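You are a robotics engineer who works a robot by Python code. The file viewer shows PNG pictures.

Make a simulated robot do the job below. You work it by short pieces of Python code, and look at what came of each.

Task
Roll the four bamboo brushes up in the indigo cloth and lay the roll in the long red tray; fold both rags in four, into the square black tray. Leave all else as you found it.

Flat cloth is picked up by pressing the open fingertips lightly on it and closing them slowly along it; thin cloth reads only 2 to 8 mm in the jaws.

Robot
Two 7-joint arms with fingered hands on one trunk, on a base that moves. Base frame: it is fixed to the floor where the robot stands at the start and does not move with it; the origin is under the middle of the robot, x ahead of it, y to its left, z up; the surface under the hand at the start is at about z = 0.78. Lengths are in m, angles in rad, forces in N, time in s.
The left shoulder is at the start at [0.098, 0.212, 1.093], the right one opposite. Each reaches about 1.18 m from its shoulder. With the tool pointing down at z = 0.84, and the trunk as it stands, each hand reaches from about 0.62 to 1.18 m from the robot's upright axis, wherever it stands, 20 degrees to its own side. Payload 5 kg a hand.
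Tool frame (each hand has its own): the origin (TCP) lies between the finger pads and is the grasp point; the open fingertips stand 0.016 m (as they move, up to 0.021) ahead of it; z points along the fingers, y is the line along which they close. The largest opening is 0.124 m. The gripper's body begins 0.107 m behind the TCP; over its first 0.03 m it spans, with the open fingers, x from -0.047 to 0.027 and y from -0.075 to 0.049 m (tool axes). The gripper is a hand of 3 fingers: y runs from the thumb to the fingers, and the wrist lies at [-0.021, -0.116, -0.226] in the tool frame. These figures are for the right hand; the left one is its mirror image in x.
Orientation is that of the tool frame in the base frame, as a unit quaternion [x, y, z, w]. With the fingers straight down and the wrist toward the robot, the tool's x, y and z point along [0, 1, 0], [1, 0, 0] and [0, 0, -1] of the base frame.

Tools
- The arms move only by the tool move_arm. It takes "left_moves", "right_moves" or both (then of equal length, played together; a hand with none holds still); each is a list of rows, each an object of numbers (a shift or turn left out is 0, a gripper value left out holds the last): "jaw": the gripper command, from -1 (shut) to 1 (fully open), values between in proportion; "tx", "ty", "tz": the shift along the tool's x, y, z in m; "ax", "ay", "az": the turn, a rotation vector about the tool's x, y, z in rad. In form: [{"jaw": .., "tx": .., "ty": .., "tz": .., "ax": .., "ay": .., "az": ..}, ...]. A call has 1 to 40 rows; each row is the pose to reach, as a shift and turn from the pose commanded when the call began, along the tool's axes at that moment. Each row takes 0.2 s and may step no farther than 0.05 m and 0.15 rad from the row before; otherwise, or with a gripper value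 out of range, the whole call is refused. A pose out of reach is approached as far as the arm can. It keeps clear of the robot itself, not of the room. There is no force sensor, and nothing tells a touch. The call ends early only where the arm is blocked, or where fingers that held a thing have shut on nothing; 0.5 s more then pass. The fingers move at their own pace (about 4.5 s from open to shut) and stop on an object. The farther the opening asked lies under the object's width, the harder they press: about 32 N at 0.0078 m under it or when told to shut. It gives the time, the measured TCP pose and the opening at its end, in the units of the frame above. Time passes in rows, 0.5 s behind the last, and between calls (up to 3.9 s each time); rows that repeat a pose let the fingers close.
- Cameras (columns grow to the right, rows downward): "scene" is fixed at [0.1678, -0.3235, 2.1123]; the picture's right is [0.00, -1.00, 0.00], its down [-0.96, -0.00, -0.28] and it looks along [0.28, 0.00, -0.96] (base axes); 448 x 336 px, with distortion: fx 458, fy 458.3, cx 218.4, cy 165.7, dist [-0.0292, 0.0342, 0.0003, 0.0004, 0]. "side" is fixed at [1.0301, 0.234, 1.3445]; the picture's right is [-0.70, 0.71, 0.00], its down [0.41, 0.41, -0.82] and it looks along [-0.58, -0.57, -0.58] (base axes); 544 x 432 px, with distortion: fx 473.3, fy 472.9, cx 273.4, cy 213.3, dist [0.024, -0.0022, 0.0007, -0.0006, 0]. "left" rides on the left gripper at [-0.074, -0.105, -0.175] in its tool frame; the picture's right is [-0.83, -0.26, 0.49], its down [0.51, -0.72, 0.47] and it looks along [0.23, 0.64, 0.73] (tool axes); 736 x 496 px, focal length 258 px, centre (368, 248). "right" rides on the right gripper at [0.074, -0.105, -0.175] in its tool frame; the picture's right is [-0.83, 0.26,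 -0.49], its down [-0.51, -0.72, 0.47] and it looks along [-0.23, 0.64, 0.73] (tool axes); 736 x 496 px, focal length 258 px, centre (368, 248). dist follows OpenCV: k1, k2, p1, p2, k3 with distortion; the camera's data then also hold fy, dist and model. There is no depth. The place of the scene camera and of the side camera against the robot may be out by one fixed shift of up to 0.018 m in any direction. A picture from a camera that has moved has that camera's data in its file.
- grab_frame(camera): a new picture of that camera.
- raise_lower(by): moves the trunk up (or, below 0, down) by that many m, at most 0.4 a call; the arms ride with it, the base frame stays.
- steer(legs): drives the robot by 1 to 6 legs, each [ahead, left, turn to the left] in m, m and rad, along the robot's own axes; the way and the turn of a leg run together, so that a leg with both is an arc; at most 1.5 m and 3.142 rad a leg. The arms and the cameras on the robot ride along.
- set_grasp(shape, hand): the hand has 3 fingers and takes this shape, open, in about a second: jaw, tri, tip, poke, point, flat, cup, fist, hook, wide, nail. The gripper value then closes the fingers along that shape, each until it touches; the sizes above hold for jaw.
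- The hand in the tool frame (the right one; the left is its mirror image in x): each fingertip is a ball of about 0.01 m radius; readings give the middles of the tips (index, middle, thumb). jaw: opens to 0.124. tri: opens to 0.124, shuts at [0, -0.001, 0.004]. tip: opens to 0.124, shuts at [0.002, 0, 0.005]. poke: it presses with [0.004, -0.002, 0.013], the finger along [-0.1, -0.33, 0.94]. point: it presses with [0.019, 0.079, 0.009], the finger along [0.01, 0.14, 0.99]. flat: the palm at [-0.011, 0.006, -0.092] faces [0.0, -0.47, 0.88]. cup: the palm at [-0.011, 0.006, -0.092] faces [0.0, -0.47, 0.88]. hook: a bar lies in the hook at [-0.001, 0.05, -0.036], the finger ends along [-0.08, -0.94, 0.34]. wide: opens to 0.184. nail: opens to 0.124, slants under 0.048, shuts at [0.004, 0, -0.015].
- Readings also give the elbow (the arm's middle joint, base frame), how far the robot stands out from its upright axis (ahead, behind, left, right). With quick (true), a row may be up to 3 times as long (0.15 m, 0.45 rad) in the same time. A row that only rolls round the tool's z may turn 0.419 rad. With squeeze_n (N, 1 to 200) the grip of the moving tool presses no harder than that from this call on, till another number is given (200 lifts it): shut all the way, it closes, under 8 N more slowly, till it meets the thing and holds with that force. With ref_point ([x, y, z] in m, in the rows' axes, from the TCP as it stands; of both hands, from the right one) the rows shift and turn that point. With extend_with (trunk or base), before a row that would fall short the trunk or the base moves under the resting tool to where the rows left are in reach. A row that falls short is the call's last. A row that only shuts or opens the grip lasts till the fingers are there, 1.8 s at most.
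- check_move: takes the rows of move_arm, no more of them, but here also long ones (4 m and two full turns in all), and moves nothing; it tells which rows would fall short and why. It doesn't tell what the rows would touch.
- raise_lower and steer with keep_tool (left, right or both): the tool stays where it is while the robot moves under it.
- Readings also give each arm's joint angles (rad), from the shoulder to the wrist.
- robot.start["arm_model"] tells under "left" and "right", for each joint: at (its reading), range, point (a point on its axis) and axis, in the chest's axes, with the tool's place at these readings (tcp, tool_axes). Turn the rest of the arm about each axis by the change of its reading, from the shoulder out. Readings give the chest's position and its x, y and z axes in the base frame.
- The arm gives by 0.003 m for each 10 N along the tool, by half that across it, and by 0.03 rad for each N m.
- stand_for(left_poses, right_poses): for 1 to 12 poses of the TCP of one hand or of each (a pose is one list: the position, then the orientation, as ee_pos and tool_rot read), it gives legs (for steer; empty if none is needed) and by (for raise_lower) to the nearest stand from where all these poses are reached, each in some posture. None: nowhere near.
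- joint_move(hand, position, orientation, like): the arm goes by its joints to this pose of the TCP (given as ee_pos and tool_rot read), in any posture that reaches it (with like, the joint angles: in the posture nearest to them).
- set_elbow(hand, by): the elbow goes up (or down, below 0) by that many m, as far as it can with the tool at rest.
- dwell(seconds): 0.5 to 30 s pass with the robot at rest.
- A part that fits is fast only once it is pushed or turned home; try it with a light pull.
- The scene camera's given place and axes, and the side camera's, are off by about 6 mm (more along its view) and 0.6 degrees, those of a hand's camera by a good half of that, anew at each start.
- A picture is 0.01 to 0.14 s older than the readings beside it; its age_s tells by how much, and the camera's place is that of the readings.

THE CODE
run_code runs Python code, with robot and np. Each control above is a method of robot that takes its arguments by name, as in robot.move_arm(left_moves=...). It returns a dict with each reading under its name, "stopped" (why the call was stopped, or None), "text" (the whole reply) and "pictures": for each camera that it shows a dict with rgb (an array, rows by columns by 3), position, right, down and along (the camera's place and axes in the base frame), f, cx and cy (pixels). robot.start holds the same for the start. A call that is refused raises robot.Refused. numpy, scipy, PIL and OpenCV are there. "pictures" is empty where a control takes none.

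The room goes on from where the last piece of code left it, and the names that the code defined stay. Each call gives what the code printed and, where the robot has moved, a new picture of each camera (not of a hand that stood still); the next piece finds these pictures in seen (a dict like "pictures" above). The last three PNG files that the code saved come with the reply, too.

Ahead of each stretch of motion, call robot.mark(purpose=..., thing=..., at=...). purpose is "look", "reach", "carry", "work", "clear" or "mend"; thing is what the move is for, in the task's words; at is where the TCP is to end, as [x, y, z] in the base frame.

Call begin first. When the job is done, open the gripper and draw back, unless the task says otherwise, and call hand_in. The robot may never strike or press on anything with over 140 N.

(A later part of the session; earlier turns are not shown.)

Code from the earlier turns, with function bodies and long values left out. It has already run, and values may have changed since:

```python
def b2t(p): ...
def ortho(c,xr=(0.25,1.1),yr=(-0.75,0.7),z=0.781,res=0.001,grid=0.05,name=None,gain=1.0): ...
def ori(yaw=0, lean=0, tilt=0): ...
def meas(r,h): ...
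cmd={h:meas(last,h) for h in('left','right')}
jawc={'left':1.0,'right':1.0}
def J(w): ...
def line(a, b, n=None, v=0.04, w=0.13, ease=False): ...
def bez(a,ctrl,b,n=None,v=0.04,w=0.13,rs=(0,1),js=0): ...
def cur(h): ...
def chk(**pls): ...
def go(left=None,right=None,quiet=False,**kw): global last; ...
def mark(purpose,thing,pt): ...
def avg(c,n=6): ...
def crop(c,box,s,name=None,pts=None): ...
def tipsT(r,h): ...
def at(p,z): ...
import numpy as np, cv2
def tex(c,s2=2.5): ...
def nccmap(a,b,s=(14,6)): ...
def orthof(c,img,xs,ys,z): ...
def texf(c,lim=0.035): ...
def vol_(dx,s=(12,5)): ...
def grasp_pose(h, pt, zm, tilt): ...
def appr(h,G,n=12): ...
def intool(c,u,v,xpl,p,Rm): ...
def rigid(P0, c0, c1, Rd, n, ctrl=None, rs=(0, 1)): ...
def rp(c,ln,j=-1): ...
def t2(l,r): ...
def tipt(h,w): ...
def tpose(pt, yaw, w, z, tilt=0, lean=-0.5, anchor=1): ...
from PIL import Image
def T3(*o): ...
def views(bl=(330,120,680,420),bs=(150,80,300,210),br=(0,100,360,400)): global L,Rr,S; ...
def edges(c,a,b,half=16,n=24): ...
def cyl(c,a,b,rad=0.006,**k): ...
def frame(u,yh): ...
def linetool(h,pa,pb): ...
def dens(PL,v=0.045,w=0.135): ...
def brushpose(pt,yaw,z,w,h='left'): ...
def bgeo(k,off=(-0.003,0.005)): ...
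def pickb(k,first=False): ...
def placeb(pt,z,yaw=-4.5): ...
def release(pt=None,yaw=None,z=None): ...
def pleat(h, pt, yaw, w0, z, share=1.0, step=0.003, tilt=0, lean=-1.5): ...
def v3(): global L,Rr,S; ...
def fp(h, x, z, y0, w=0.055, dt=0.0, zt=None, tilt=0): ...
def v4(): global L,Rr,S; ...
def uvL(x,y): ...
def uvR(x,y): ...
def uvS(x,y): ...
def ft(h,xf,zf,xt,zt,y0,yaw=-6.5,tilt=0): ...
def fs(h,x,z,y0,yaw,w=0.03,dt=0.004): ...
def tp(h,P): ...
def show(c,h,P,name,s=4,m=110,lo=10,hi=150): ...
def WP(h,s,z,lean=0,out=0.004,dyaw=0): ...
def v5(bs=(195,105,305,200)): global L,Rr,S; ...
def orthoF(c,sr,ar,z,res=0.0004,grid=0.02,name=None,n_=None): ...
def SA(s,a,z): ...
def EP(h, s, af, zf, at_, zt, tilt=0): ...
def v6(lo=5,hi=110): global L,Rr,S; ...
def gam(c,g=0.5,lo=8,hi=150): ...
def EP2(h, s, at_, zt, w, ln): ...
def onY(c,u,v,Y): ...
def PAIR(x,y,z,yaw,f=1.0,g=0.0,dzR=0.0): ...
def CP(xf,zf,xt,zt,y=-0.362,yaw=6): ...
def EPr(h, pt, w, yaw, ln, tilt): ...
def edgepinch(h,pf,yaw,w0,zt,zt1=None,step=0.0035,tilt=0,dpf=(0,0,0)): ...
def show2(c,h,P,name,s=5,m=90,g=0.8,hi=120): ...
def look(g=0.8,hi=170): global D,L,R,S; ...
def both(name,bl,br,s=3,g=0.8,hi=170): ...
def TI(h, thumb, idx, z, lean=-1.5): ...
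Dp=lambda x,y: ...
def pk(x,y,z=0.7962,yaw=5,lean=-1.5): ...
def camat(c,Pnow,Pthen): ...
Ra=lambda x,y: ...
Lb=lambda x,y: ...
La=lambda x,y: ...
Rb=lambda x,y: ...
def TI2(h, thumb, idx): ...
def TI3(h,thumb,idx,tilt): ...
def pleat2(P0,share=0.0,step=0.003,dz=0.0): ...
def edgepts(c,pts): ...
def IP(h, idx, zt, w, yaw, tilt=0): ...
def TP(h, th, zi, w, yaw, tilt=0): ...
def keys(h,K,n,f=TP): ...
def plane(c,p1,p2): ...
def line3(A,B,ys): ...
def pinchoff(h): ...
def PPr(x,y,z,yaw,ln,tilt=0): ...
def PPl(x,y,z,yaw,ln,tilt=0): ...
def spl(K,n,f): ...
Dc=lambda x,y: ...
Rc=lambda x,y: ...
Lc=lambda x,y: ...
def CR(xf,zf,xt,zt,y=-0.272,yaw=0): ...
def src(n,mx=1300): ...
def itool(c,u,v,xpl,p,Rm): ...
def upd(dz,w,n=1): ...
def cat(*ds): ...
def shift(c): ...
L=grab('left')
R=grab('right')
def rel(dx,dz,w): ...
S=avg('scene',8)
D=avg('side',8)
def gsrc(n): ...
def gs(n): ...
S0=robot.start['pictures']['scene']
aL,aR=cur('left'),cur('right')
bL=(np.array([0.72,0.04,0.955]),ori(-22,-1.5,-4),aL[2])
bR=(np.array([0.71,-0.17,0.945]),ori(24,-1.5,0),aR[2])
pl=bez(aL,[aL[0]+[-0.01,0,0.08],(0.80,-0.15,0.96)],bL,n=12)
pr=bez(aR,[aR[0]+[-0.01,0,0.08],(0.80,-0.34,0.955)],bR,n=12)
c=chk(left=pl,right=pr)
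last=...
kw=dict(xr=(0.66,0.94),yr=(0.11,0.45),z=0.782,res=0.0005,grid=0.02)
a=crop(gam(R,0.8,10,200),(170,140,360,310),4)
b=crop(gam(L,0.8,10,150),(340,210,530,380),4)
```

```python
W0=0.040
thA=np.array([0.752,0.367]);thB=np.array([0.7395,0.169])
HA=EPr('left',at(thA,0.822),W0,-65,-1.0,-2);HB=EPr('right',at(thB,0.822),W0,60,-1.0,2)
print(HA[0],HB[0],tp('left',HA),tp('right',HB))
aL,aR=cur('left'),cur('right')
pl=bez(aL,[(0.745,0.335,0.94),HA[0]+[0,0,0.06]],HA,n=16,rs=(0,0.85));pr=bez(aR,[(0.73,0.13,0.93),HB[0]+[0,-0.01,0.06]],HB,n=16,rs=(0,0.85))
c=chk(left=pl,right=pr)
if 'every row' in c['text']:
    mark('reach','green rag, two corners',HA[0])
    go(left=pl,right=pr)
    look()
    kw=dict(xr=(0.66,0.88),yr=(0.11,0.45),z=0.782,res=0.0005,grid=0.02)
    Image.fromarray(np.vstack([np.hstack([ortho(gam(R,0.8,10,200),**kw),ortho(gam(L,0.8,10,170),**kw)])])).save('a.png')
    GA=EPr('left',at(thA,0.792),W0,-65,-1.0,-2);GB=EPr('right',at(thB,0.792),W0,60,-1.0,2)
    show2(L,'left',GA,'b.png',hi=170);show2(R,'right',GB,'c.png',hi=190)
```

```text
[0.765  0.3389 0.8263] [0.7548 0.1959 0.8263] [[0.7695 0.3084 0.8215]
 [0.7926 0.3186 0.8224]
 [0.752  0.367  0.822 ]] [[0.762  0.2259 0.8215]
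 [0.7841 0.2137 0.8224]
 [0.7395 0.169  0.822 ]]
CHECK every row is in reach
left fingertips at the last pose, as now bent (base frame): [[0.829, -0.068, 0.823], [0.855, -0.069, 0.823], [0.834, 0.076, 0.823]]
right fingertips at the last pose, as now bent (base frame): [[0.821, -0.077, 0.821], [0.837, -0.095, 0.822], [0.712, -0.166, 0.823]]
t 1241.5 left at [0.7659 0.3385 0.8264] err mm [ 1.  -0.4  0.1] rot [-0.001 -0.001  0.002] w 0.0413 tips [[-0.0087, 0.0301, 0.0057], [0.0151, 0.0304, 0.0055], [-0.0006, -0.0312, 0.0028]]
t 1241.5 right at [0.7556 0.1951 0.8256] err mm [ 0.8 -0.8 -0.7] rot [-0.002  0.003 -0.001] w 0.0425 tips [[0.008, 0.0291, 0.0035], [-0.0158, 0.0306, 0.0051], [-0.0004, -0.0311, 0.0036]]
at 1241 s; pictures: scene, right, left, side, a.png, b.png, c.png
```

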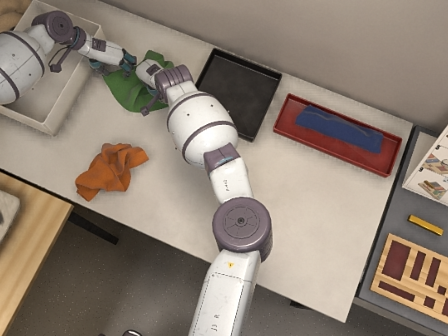

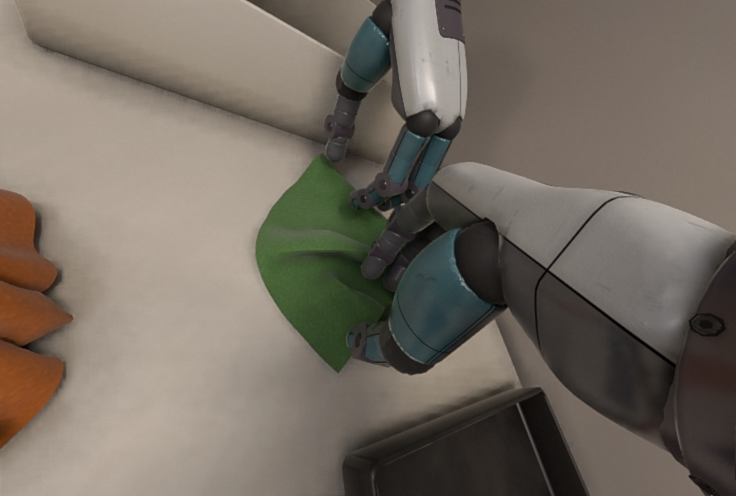

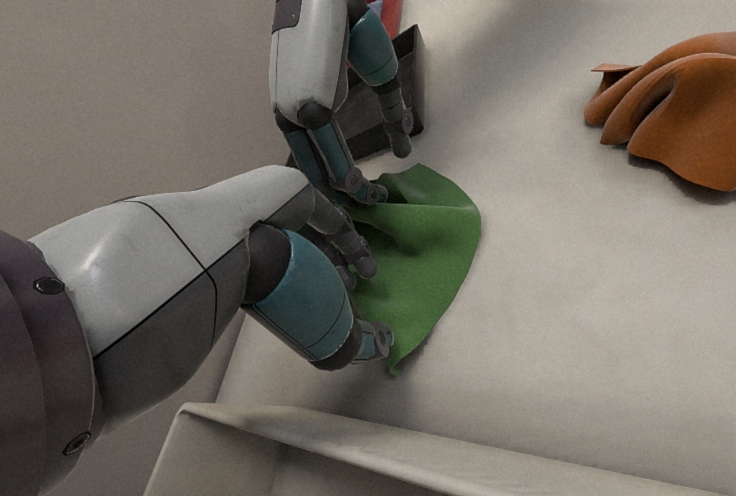

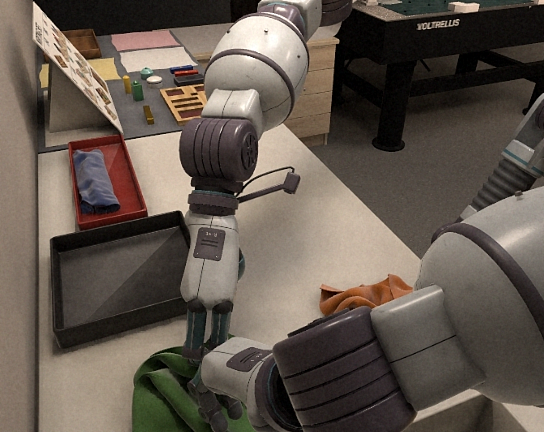

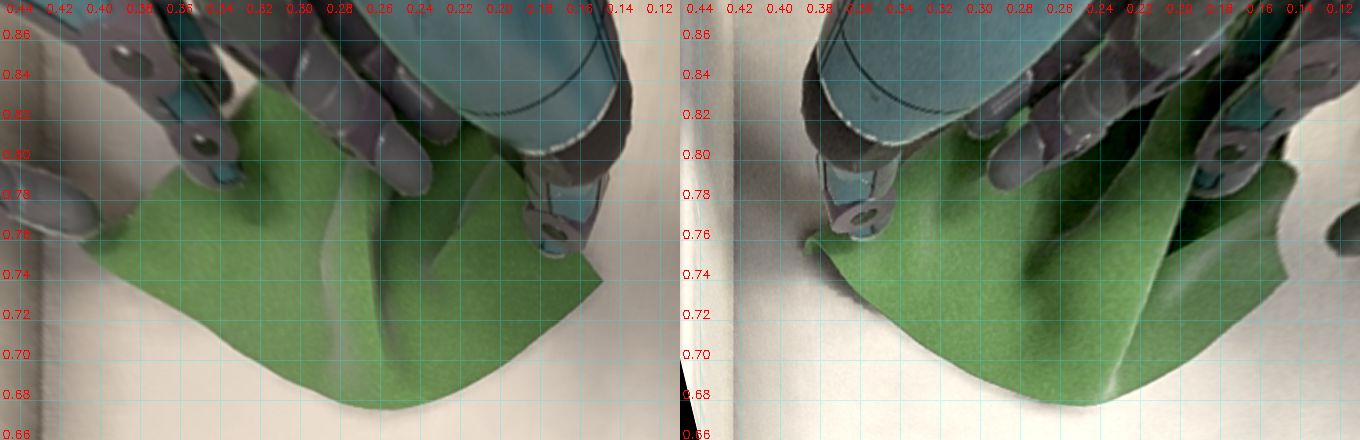

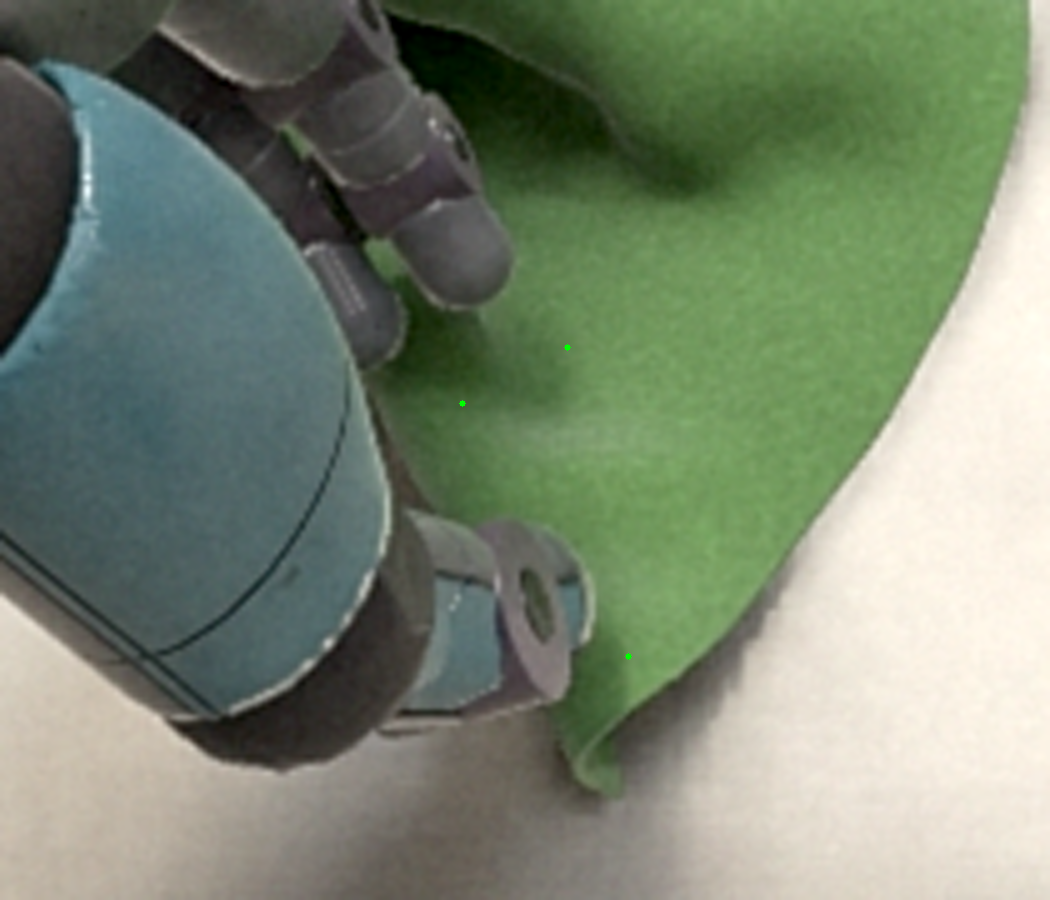

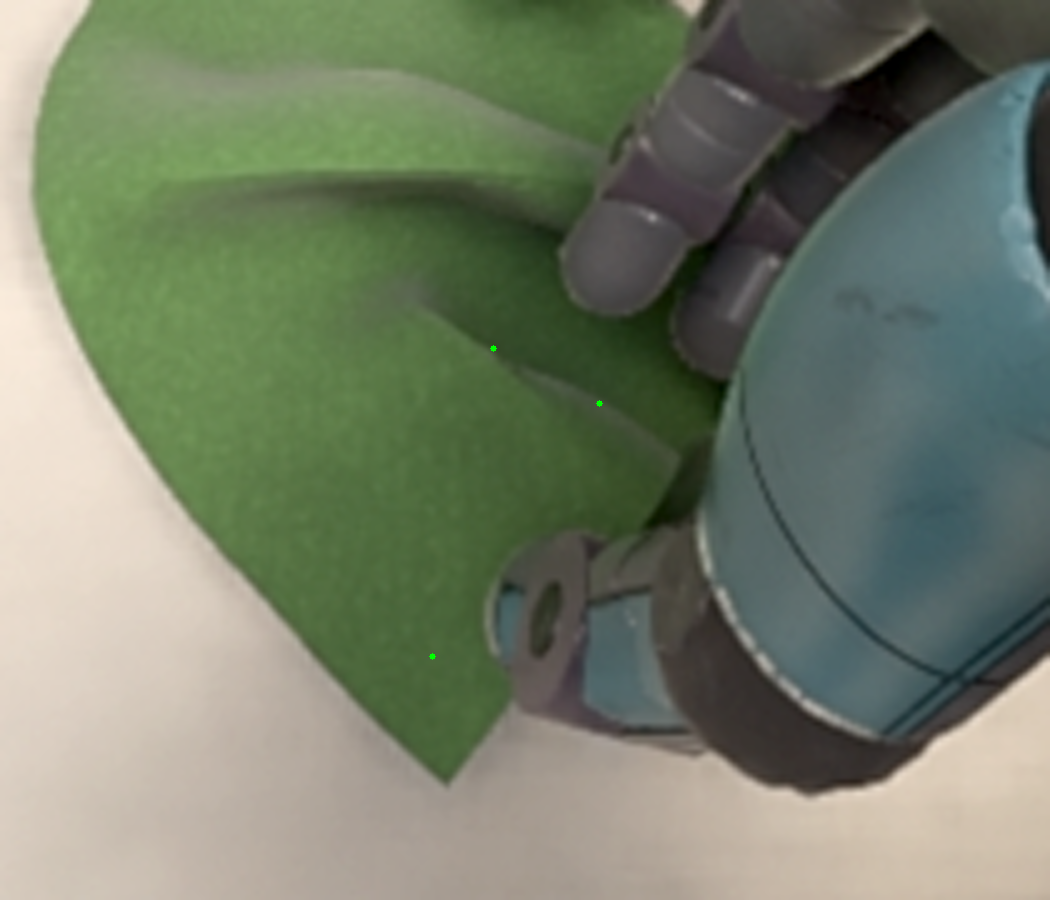

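```python
thA=np.array([0.749,0.362]);thB=np.array([0.7375,0.168]);YA,YB=-73,64
zA,zB=0.7925,0.792
GA=EPr('left',at(thA,zA),W0,YA,-0.5,-2);GB=EPr('right',at(thB,zB),W0,YB,-1.0,2)
mark('reach','green rag, two corners',GA[0])
r=go(left=line(cur('left'),GA,n=6,ease=True),right=line(cur('right'),GB,n=6,ease=True))
print(tipsT(r,'left'),tipsT(r,'right'))
look();show2(L,'left',GA,'b.png',hi=170);show2(R,'right',GB,'c.png',hi=190)
```

```text
t 1243.1 left at [0.7589 0.3319 0.799 ] err mm [ 1.  -0.5  2.4] rot [ 0.002 -0.003  0.002] w 0.0413 tips [[-0.0084, 0.0292, 0.0048], [0.016, 0.0289, 0.0036], [-0.0006, -0.0312, 0.0028]]
t 1243.1 right at [0.7507 0.1956 0.7957] err mm [-0.2 -0.2 -0.6] rot [ 0.001  0.005 -0.007] w 0.0423 tips [[0.008, 0.0291, 0.0035], [-0.0158, 0.0306, 0.0051], [-0.0004, -0.0311, 0.0036]]
[[0.7597 0.3015 0.7941]
 [0.7828 0.309  0.7962]
 [0.7493 0.3615 0.7959]] [[0.7566 0.2253 0.7924]
 [0.7786 0.216  0.7916]
 [0.7374 0.1676 0.7916]]
at 1244 s; pictures: scene, right, left, side, b.png, c.png
```

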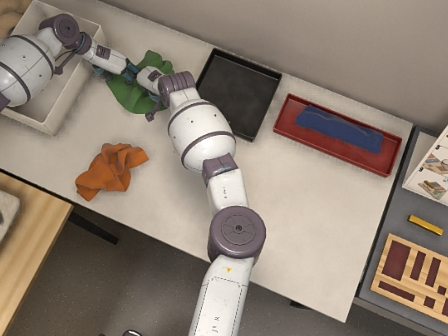

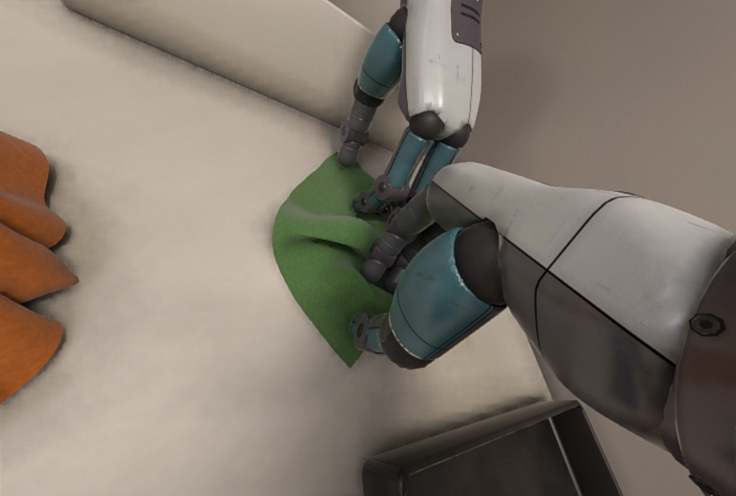

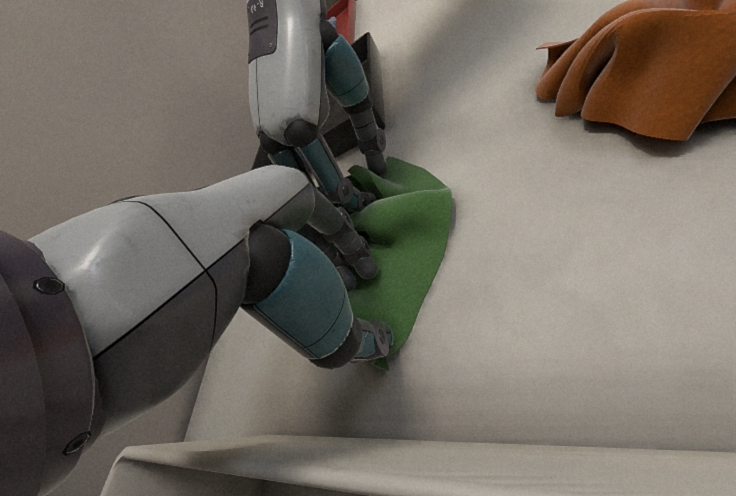

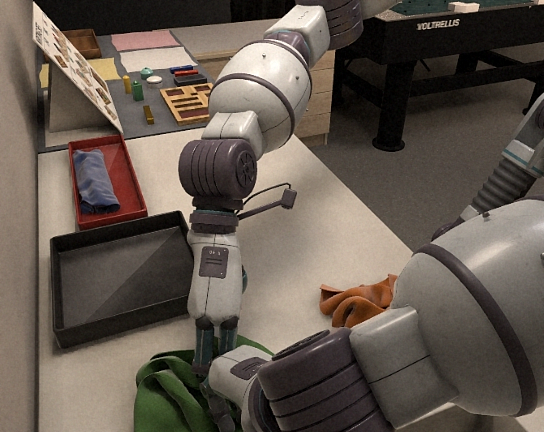

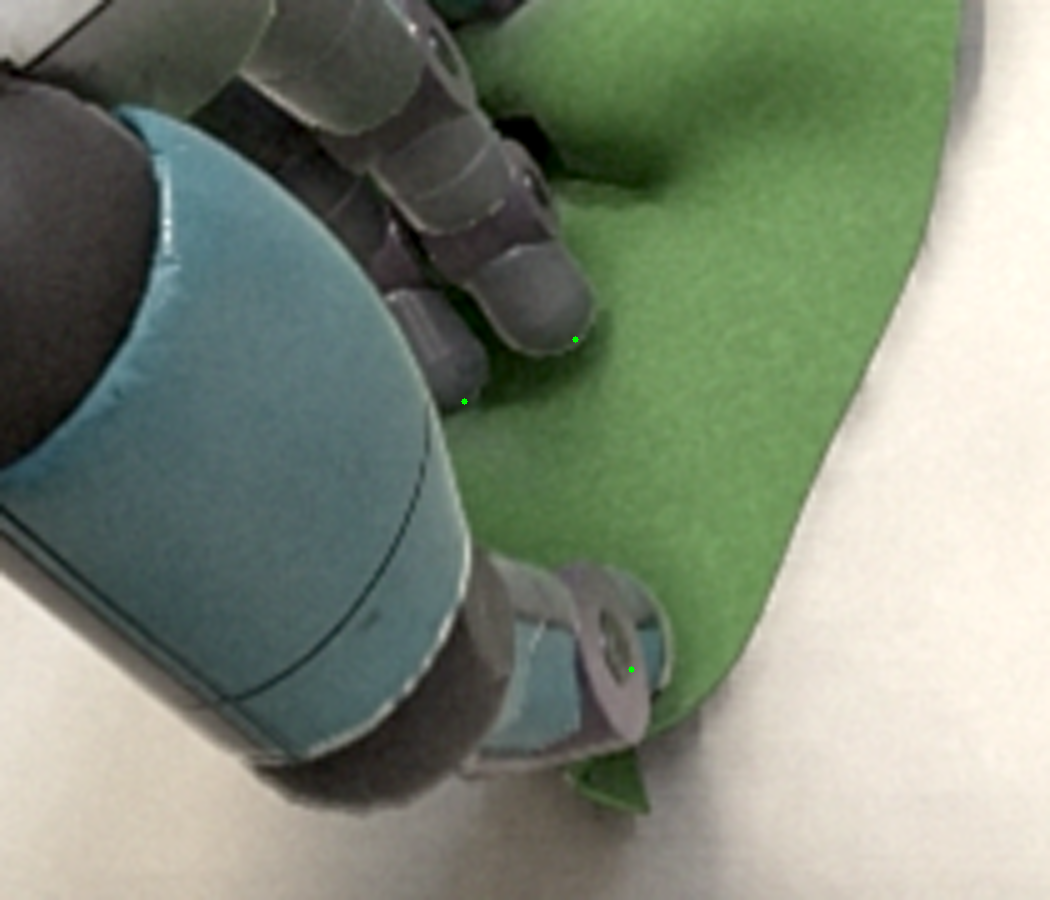

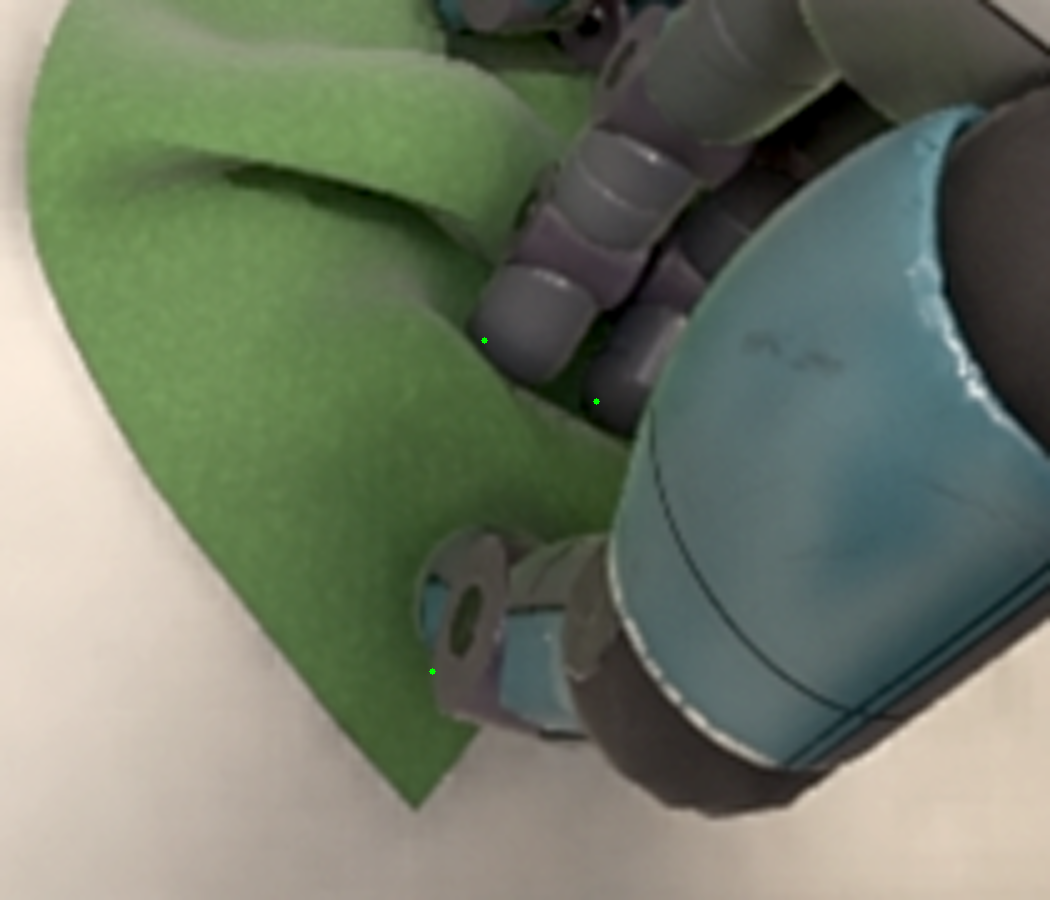

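```python
thB=np.array([0.738,0.1645]);YB=80;WB=0.035
GA=EPr('left',at(thA,0.7905),W0,YA,-3.3,-2);GB=EPr('right',at(thB,0.7885),WB,YB,-2.5,0)
a=cur('right')
pr=[(a[0]+[0,0,0.008],a[1],a[2])]+bez((a[0]+[0,0,0.008],a[1],a[2]),[a[0]+[0,0,0.022],GB[0]+[0,0,0.025]],GB,n=8,rs=(0.1,0.75),js=0.2)
print(tp('right',GB))
mark('reach','green rag, two corners',GB[0])
r=go(left=line(cur('left'),GA,n=9,ease=True),right=pr)
print(tipsT(r,'left'),tipsT(r,'right'))
look();show2(L,'left',GA,'b.png',hi=170);show2(R,'right',GB,'c.png',hi=190)
```

```text
[[0.7388 0.2207 0.7898]
 [0.7638 0.2168 0.7898]
 [0.738  0.1645 0.7885]]
t 1245.8 left at [0.7586 0.3319 0.799 ] err mm [ 0.7 -0.7  2.9] rot [ 0.003 -0.004  0.001] w 0.0306 tips [[-0.0079, 0.0223, 0.0038], [0.0157, 0.0258, 0.0035], [-0.0004, -0.0217, 0.0022]]
t 1245.8 right at [0.7437 0.1926 0.7961] err mm [0.8 0.2 2.5] rot [-0.001 -0.004 -0.001] w 0.0361 tips [[0.0083, 0.0274, 0.0048], [-0.0164, 0.0278, 0.0058], [0.0003, -0.0281, 0.0028]]
[[0.7578 0.3081 0.7961]
 [0.7813 0.3117 0.7976]
 [0.752  0.3524 0.7956]] [[0.7404 0.2212 0.7924]
 [0.7648 0.2173 0.7916]
 [0.7386 0.1651 0.7921]]
at 1246 s; pictures: scene, right, left, side, b.png, c.png
```

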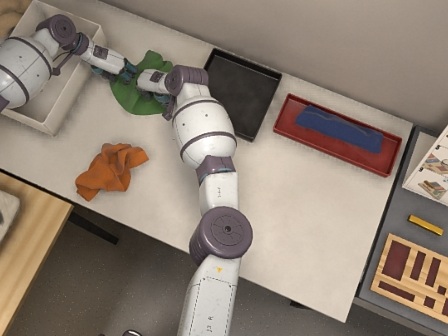

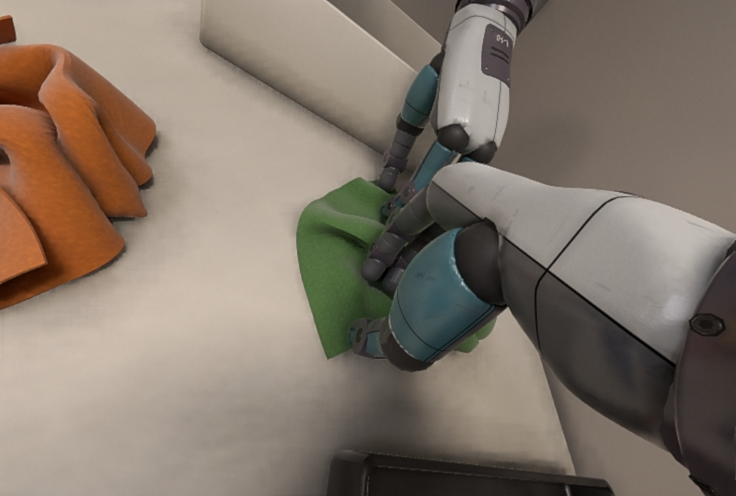

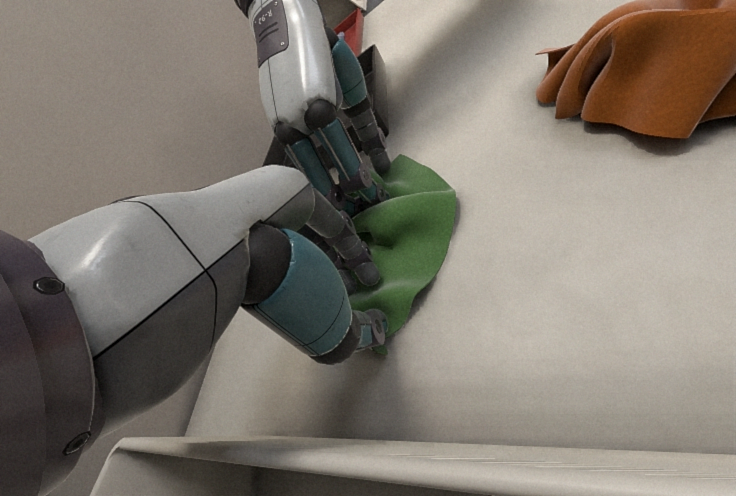

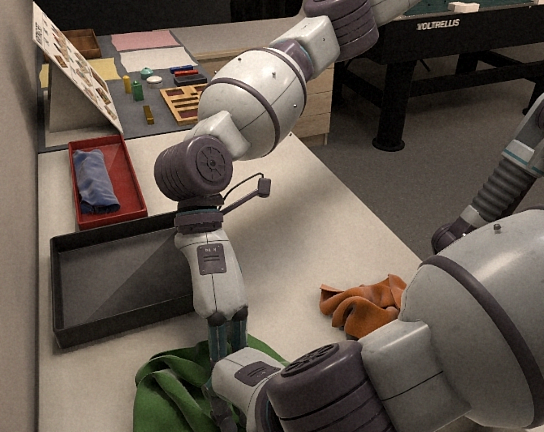

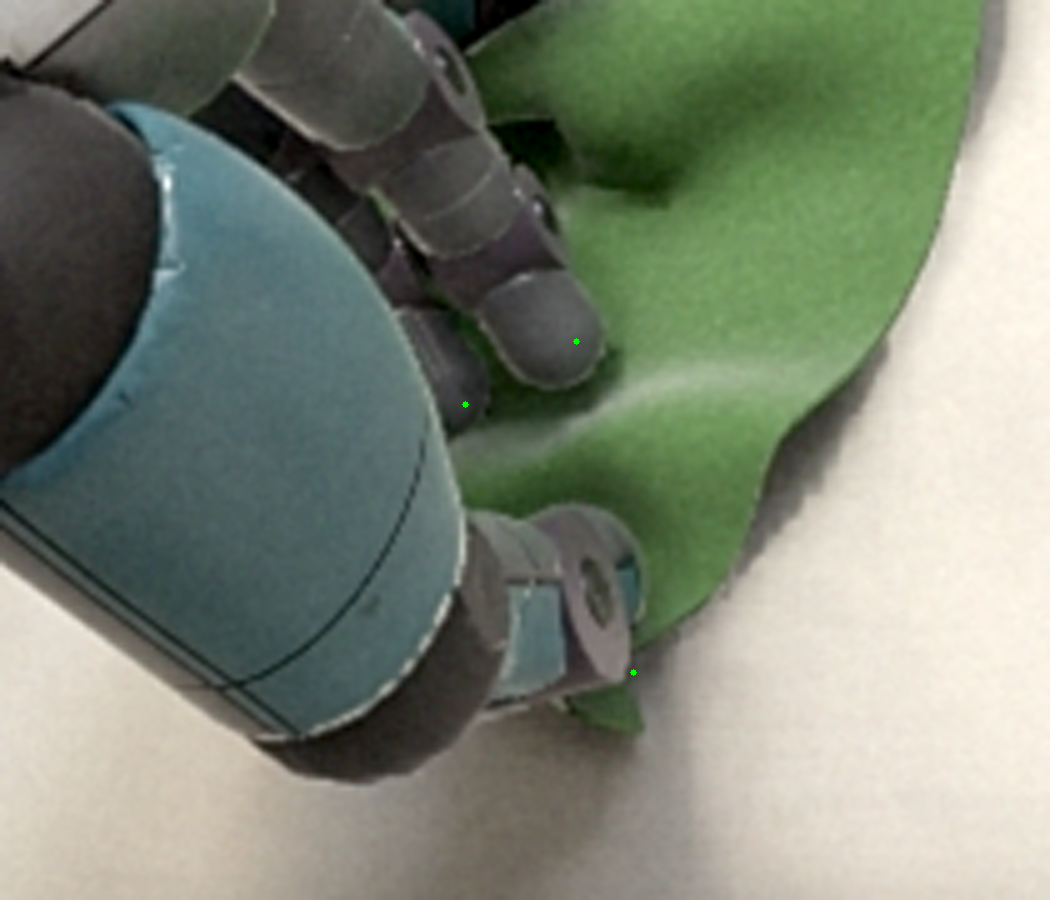

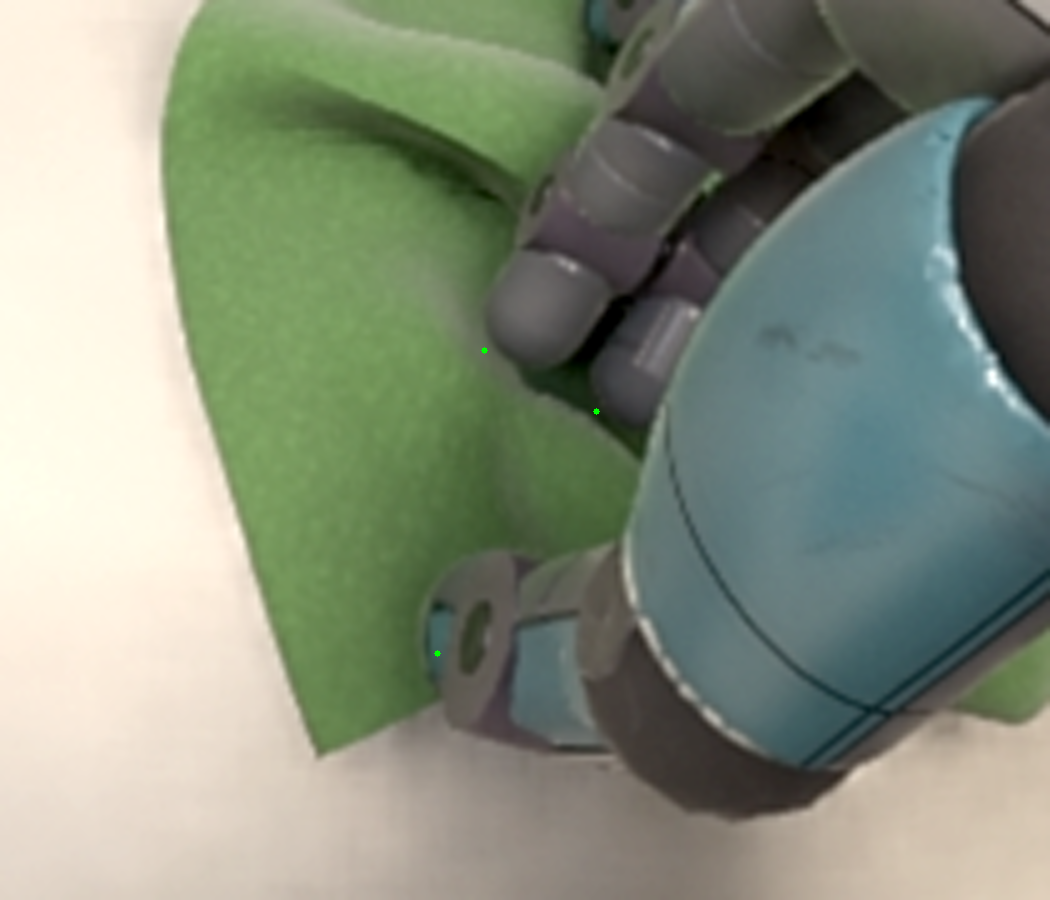

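```python
crop(gam(L,0.7,10,140),(320,130,470,260),8,'a.png',pts=tipsT(last,'right'))
kw=dict(xr=(0.66,0.88),yr=(0.11,0.45),z=0.782,res=0.0005,grid=0.02)
Image.fromarray(np.vstack([np.hstack([ortho(gam(R,0.8,10,200),**kw),ortho(gam(L,0.8,10,170),**kw)])])).save('b.png')
```

```text
at 1246 s; pictures: a.png, b.png
```

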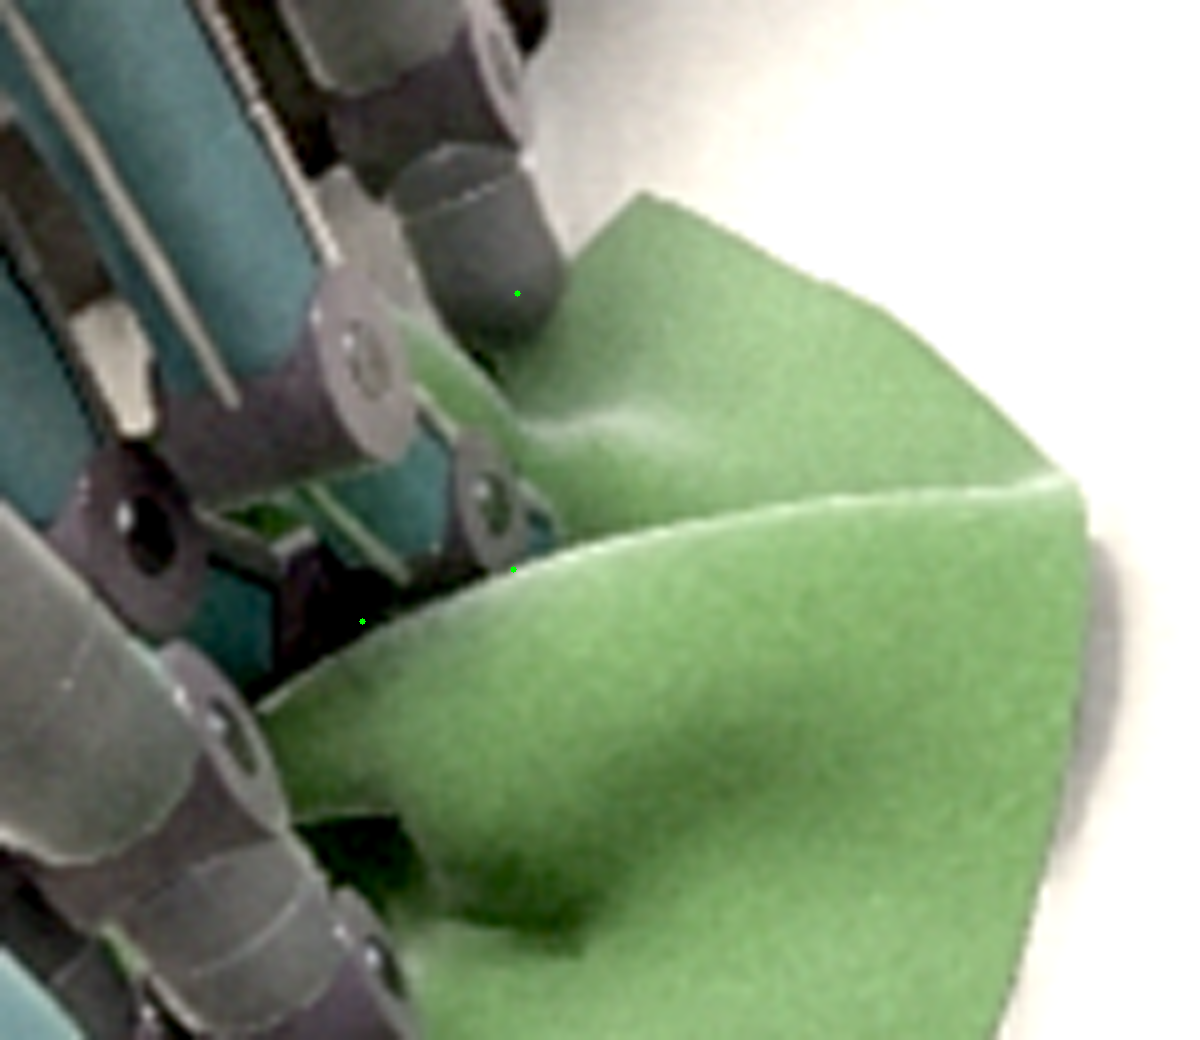

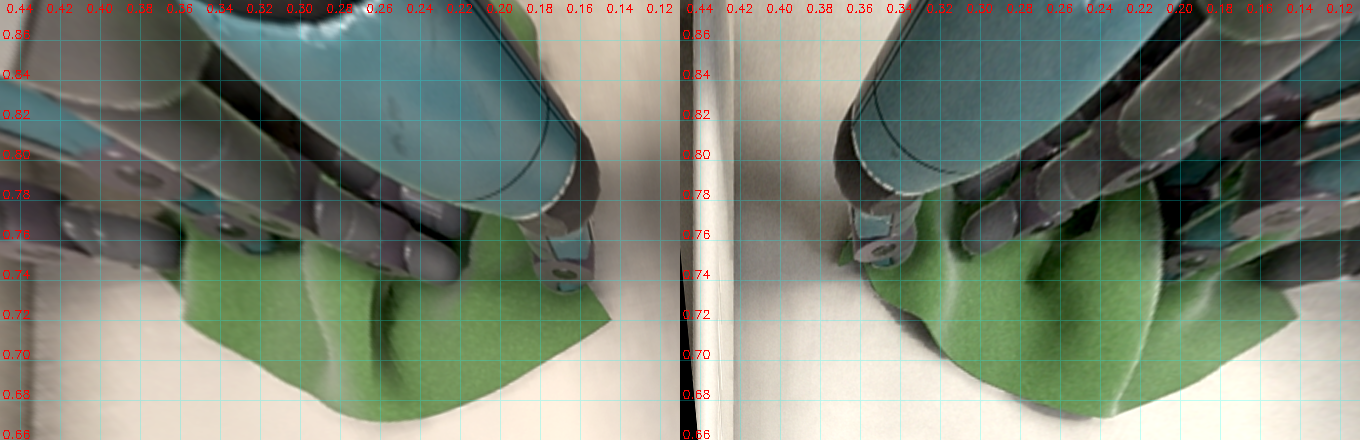

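```python
def closeit(h,w0,share=0.5,n=None,dz=0.0,step=0.003):
    p,Rm,j=cur(h);yv=at(Rm[:,1],0);yv/=np.linalg.norm(yv);n=n or int(np.ceil(w0/step));out=[]
    for i in range(1,n+1):
        w=w0*(1-i/n);out.append((p-yv*(w0-w)/2*(2*share-1)+[0,0,dz*i/n],Rm,J(w) if i<n else -1))
    return out
mark('work','green rag, pinch two corners',cur('left')[0])
pl=closeit('left',0.033,0.5,n=11,dz=0.0005);pr=closeit('right',0.035,0.8,n=11,dz=0.0)
pl+=[pl[-1]];pr+=[pr[-1]]
r=go(left=pl,right=pr,squeeze_n=25)
mark('carry','green rag',cur('left')[0]+[0,0,0.04])
r=go(left=line(cur('left'),(cur('left')[0]+[-0.004,0,0.04],ori(-66,-3,-2),-1),n=5,ease=True),right=line(cur('right'),(cur('right')[0]+[-0.004,-0.012,0.04],ori(70,-2.5,0),-1),n=5,ease=True))
look();a=crop(gam(L,0.8,10,150),(280,120,520,400),3);b=crop(gam(R,0.8,10,190),(230,140,470,420),3);Image.fromarray(np.hstack([a,b])).save('a.png')
```

```text
t 1249.5 left at [0.7578 0.3321 0.7975] err mm [-0.  -0.5  0.9] rot [-0.001 -0.003  0.001] w 0.007 tips [[-0.0075, 0.0123, 0.0048], [0.0157, 0.01, 0.0028], [-0.0012, -0.0067, 0.0006]]
t 1249.5 right at [0.7415 0.1818 0.7947] err mm [ 0.4 -0.3  1.1] rot [ 0.001 -0.003 -0.003] w 0.006 tips [[0.0092, 0.0116, 0.0039], [-0.0149, 0.0101, 0.0034], [0.0005, -0.006, 0.0011]]
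t 1251.0 left at [0.7546 0.3326 0.8363] err mm [ 0.8  0.1 -0.3] rot [0.002 0.    0.003] w 0.0056 tips [[-0.0086, 0.0113, 0.0045], [0.016, 0.0101, 0.0024], [-0.0012, -0.0067, 0.0006]]
t 1251.0 right at [0.7378 0.1702 0.8332] err mm [ 0.7  0.2 -0.4] rot [0.003 0.    0.001] w 0.0059 tips [[0.0103, 0.0115, 0.0039], [-0.0149, 0.0101, 0.0034], [0.001, -0.0046, 0.001]]
at 1251 s; pictures: scene, right, left, side, a.png
```

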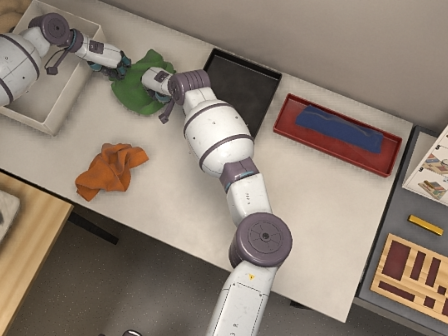

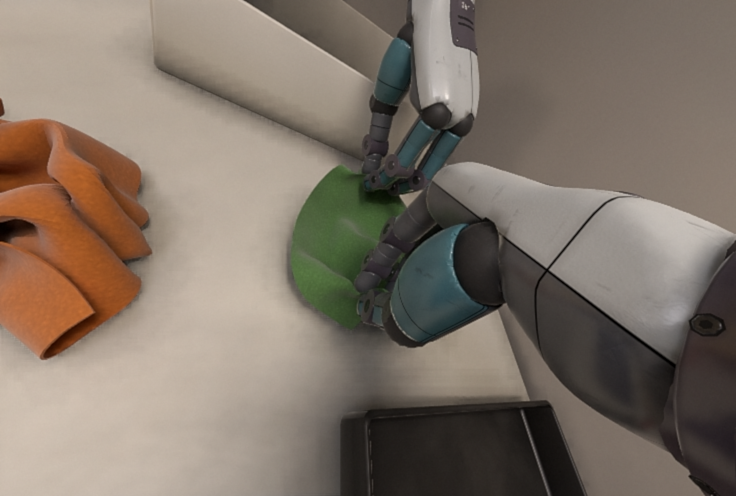

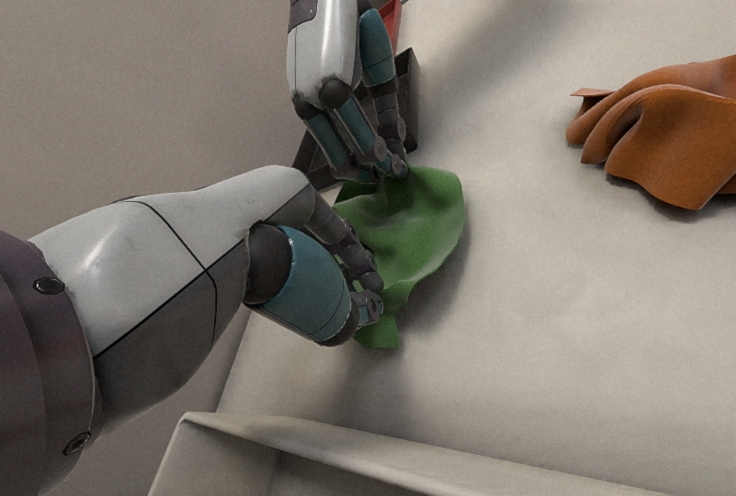

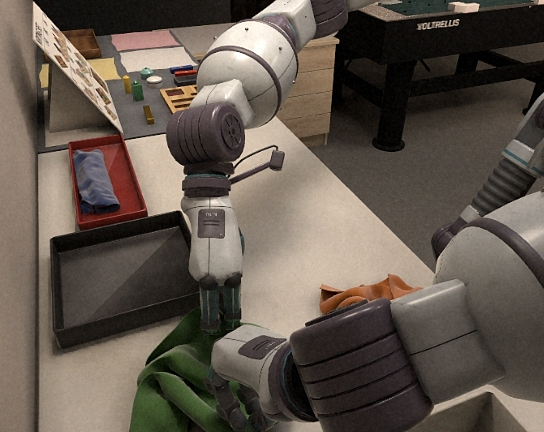

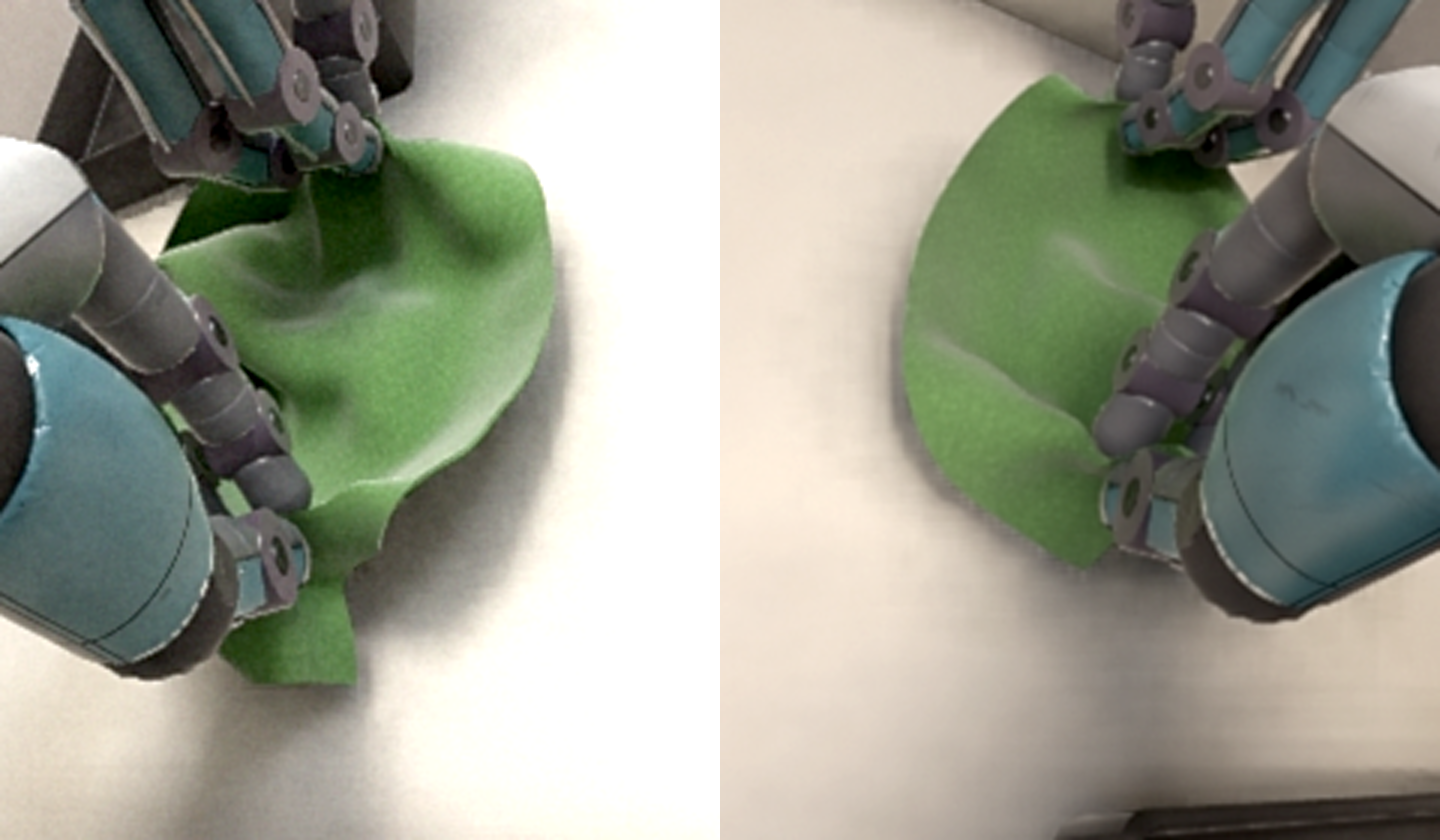

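```python
aL,aR=cur('left'),cur('right')
c1=np.array([0.80,0.16,1.135]);d1=0.182
bL=(c1+[0,d1/2,0.003],ori(-55,-3,-2),-1);bR=(c1-[0,d1/2,0],ori(58,-2.5,0),-1)
pl=bez(aL,[aL[0]+[0.02,-0.01,0.12],aL[0]+[0.04,-0.02,0.24]],bL,n=14);pr=bez(aR,[aR[0]+[0.03,-0.02,0.12],aR[0]+[0.055,-0.04,0.24]],bR,n=14)
print([round(np.linalg.norm(a[0]-b[0]),3) for a,b in zip(pl,pr)])
c=chk(left=pl,right=pr)
if 'every row' in c['text']:
    mark('carry','green rag',bL[0])
    go(left=pl,right=pr)
    look()
```

```text
[np.float64(0.165), np.float64(0.166), np.float64(0.168), np.float64(0.169), np.float64(0.171), np.float64(0.173), np.float64(0.175), np.float64(0.177), np.float64(0.179), np.float64(0.18), np.float64(0.181), np.float64(0.181), np.float64(0.182), np.float64(0.182)]
CHECK every row is in reach
left fingertips at the last pose, as now bent (base frame): [[0.827, -0.105, 1.134], [0.851, -0.098, 1.136], [0.832, -0.086, 1.136]]
right fingertips at the last pose, as now bent (base frame): [[0.765, -0.243, 1.131], [0.777, -0.264, 1.132], [0.756, -0.26, 1.133]]
t 1254.4 left at [0.8006 0.2508 1.1368] err mm [ 0.6 -0.2 -1.2] rot [-0.001  0.004 -0.003] w 0.0056 tips [[-0.0086, 0.0113, 0.0045], [0.016, 0.0101, 0.0024], [-0.0012, -0.0067, 0.0006]]
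t 1254.4 right at [0.8004 0.0693 1.1342] err mm [ 0.4  0.3 -0.8] rot [-0.001  0.     0.004] w 0.0059 tips [[0.0103, 0.0115, 0.0039], [-0.0149, 0.0101, 0.0034], [0.001, -0.0046, 0.001]]
at 1257 s; pictures: scene, right, left, side
```

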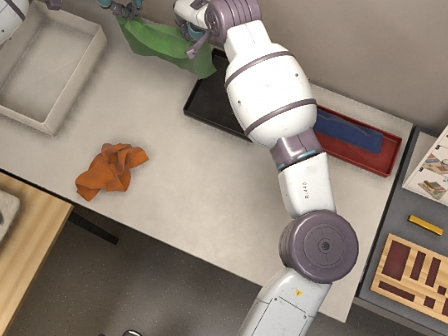

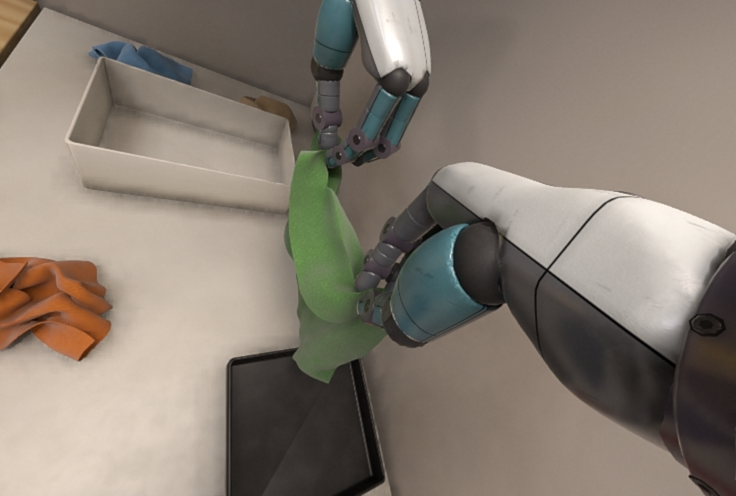

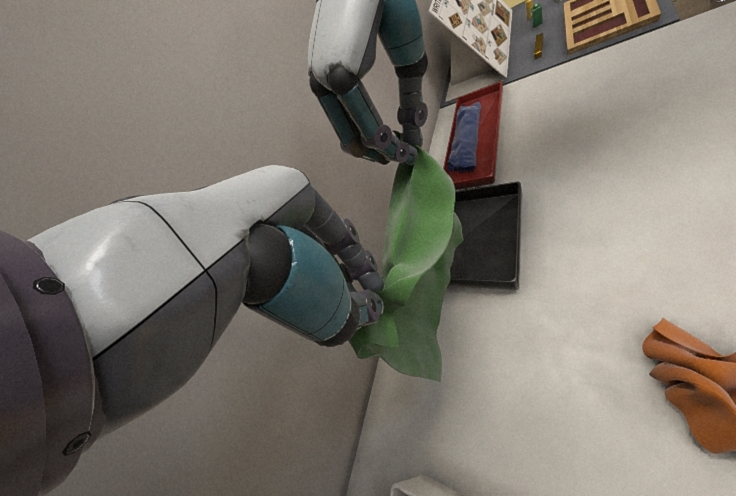

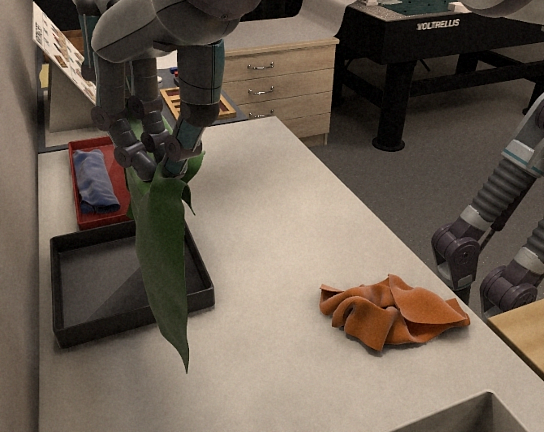

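```python
R=avg('right',8)
crop(gam(R,0.8,10,190),(0,0,320,220),4.5,'a.png')
ortho(gam(R,0.8,10,190),xr=(0.2,1.1),yr=(0.1,1.4),res=0.001,name='b.png')
crop(gam(S,0.8,10,200),(0,0,130,130),7,'c.png');
```

```text
at 1257 s; pictures: a.png, b.png, c.png
```

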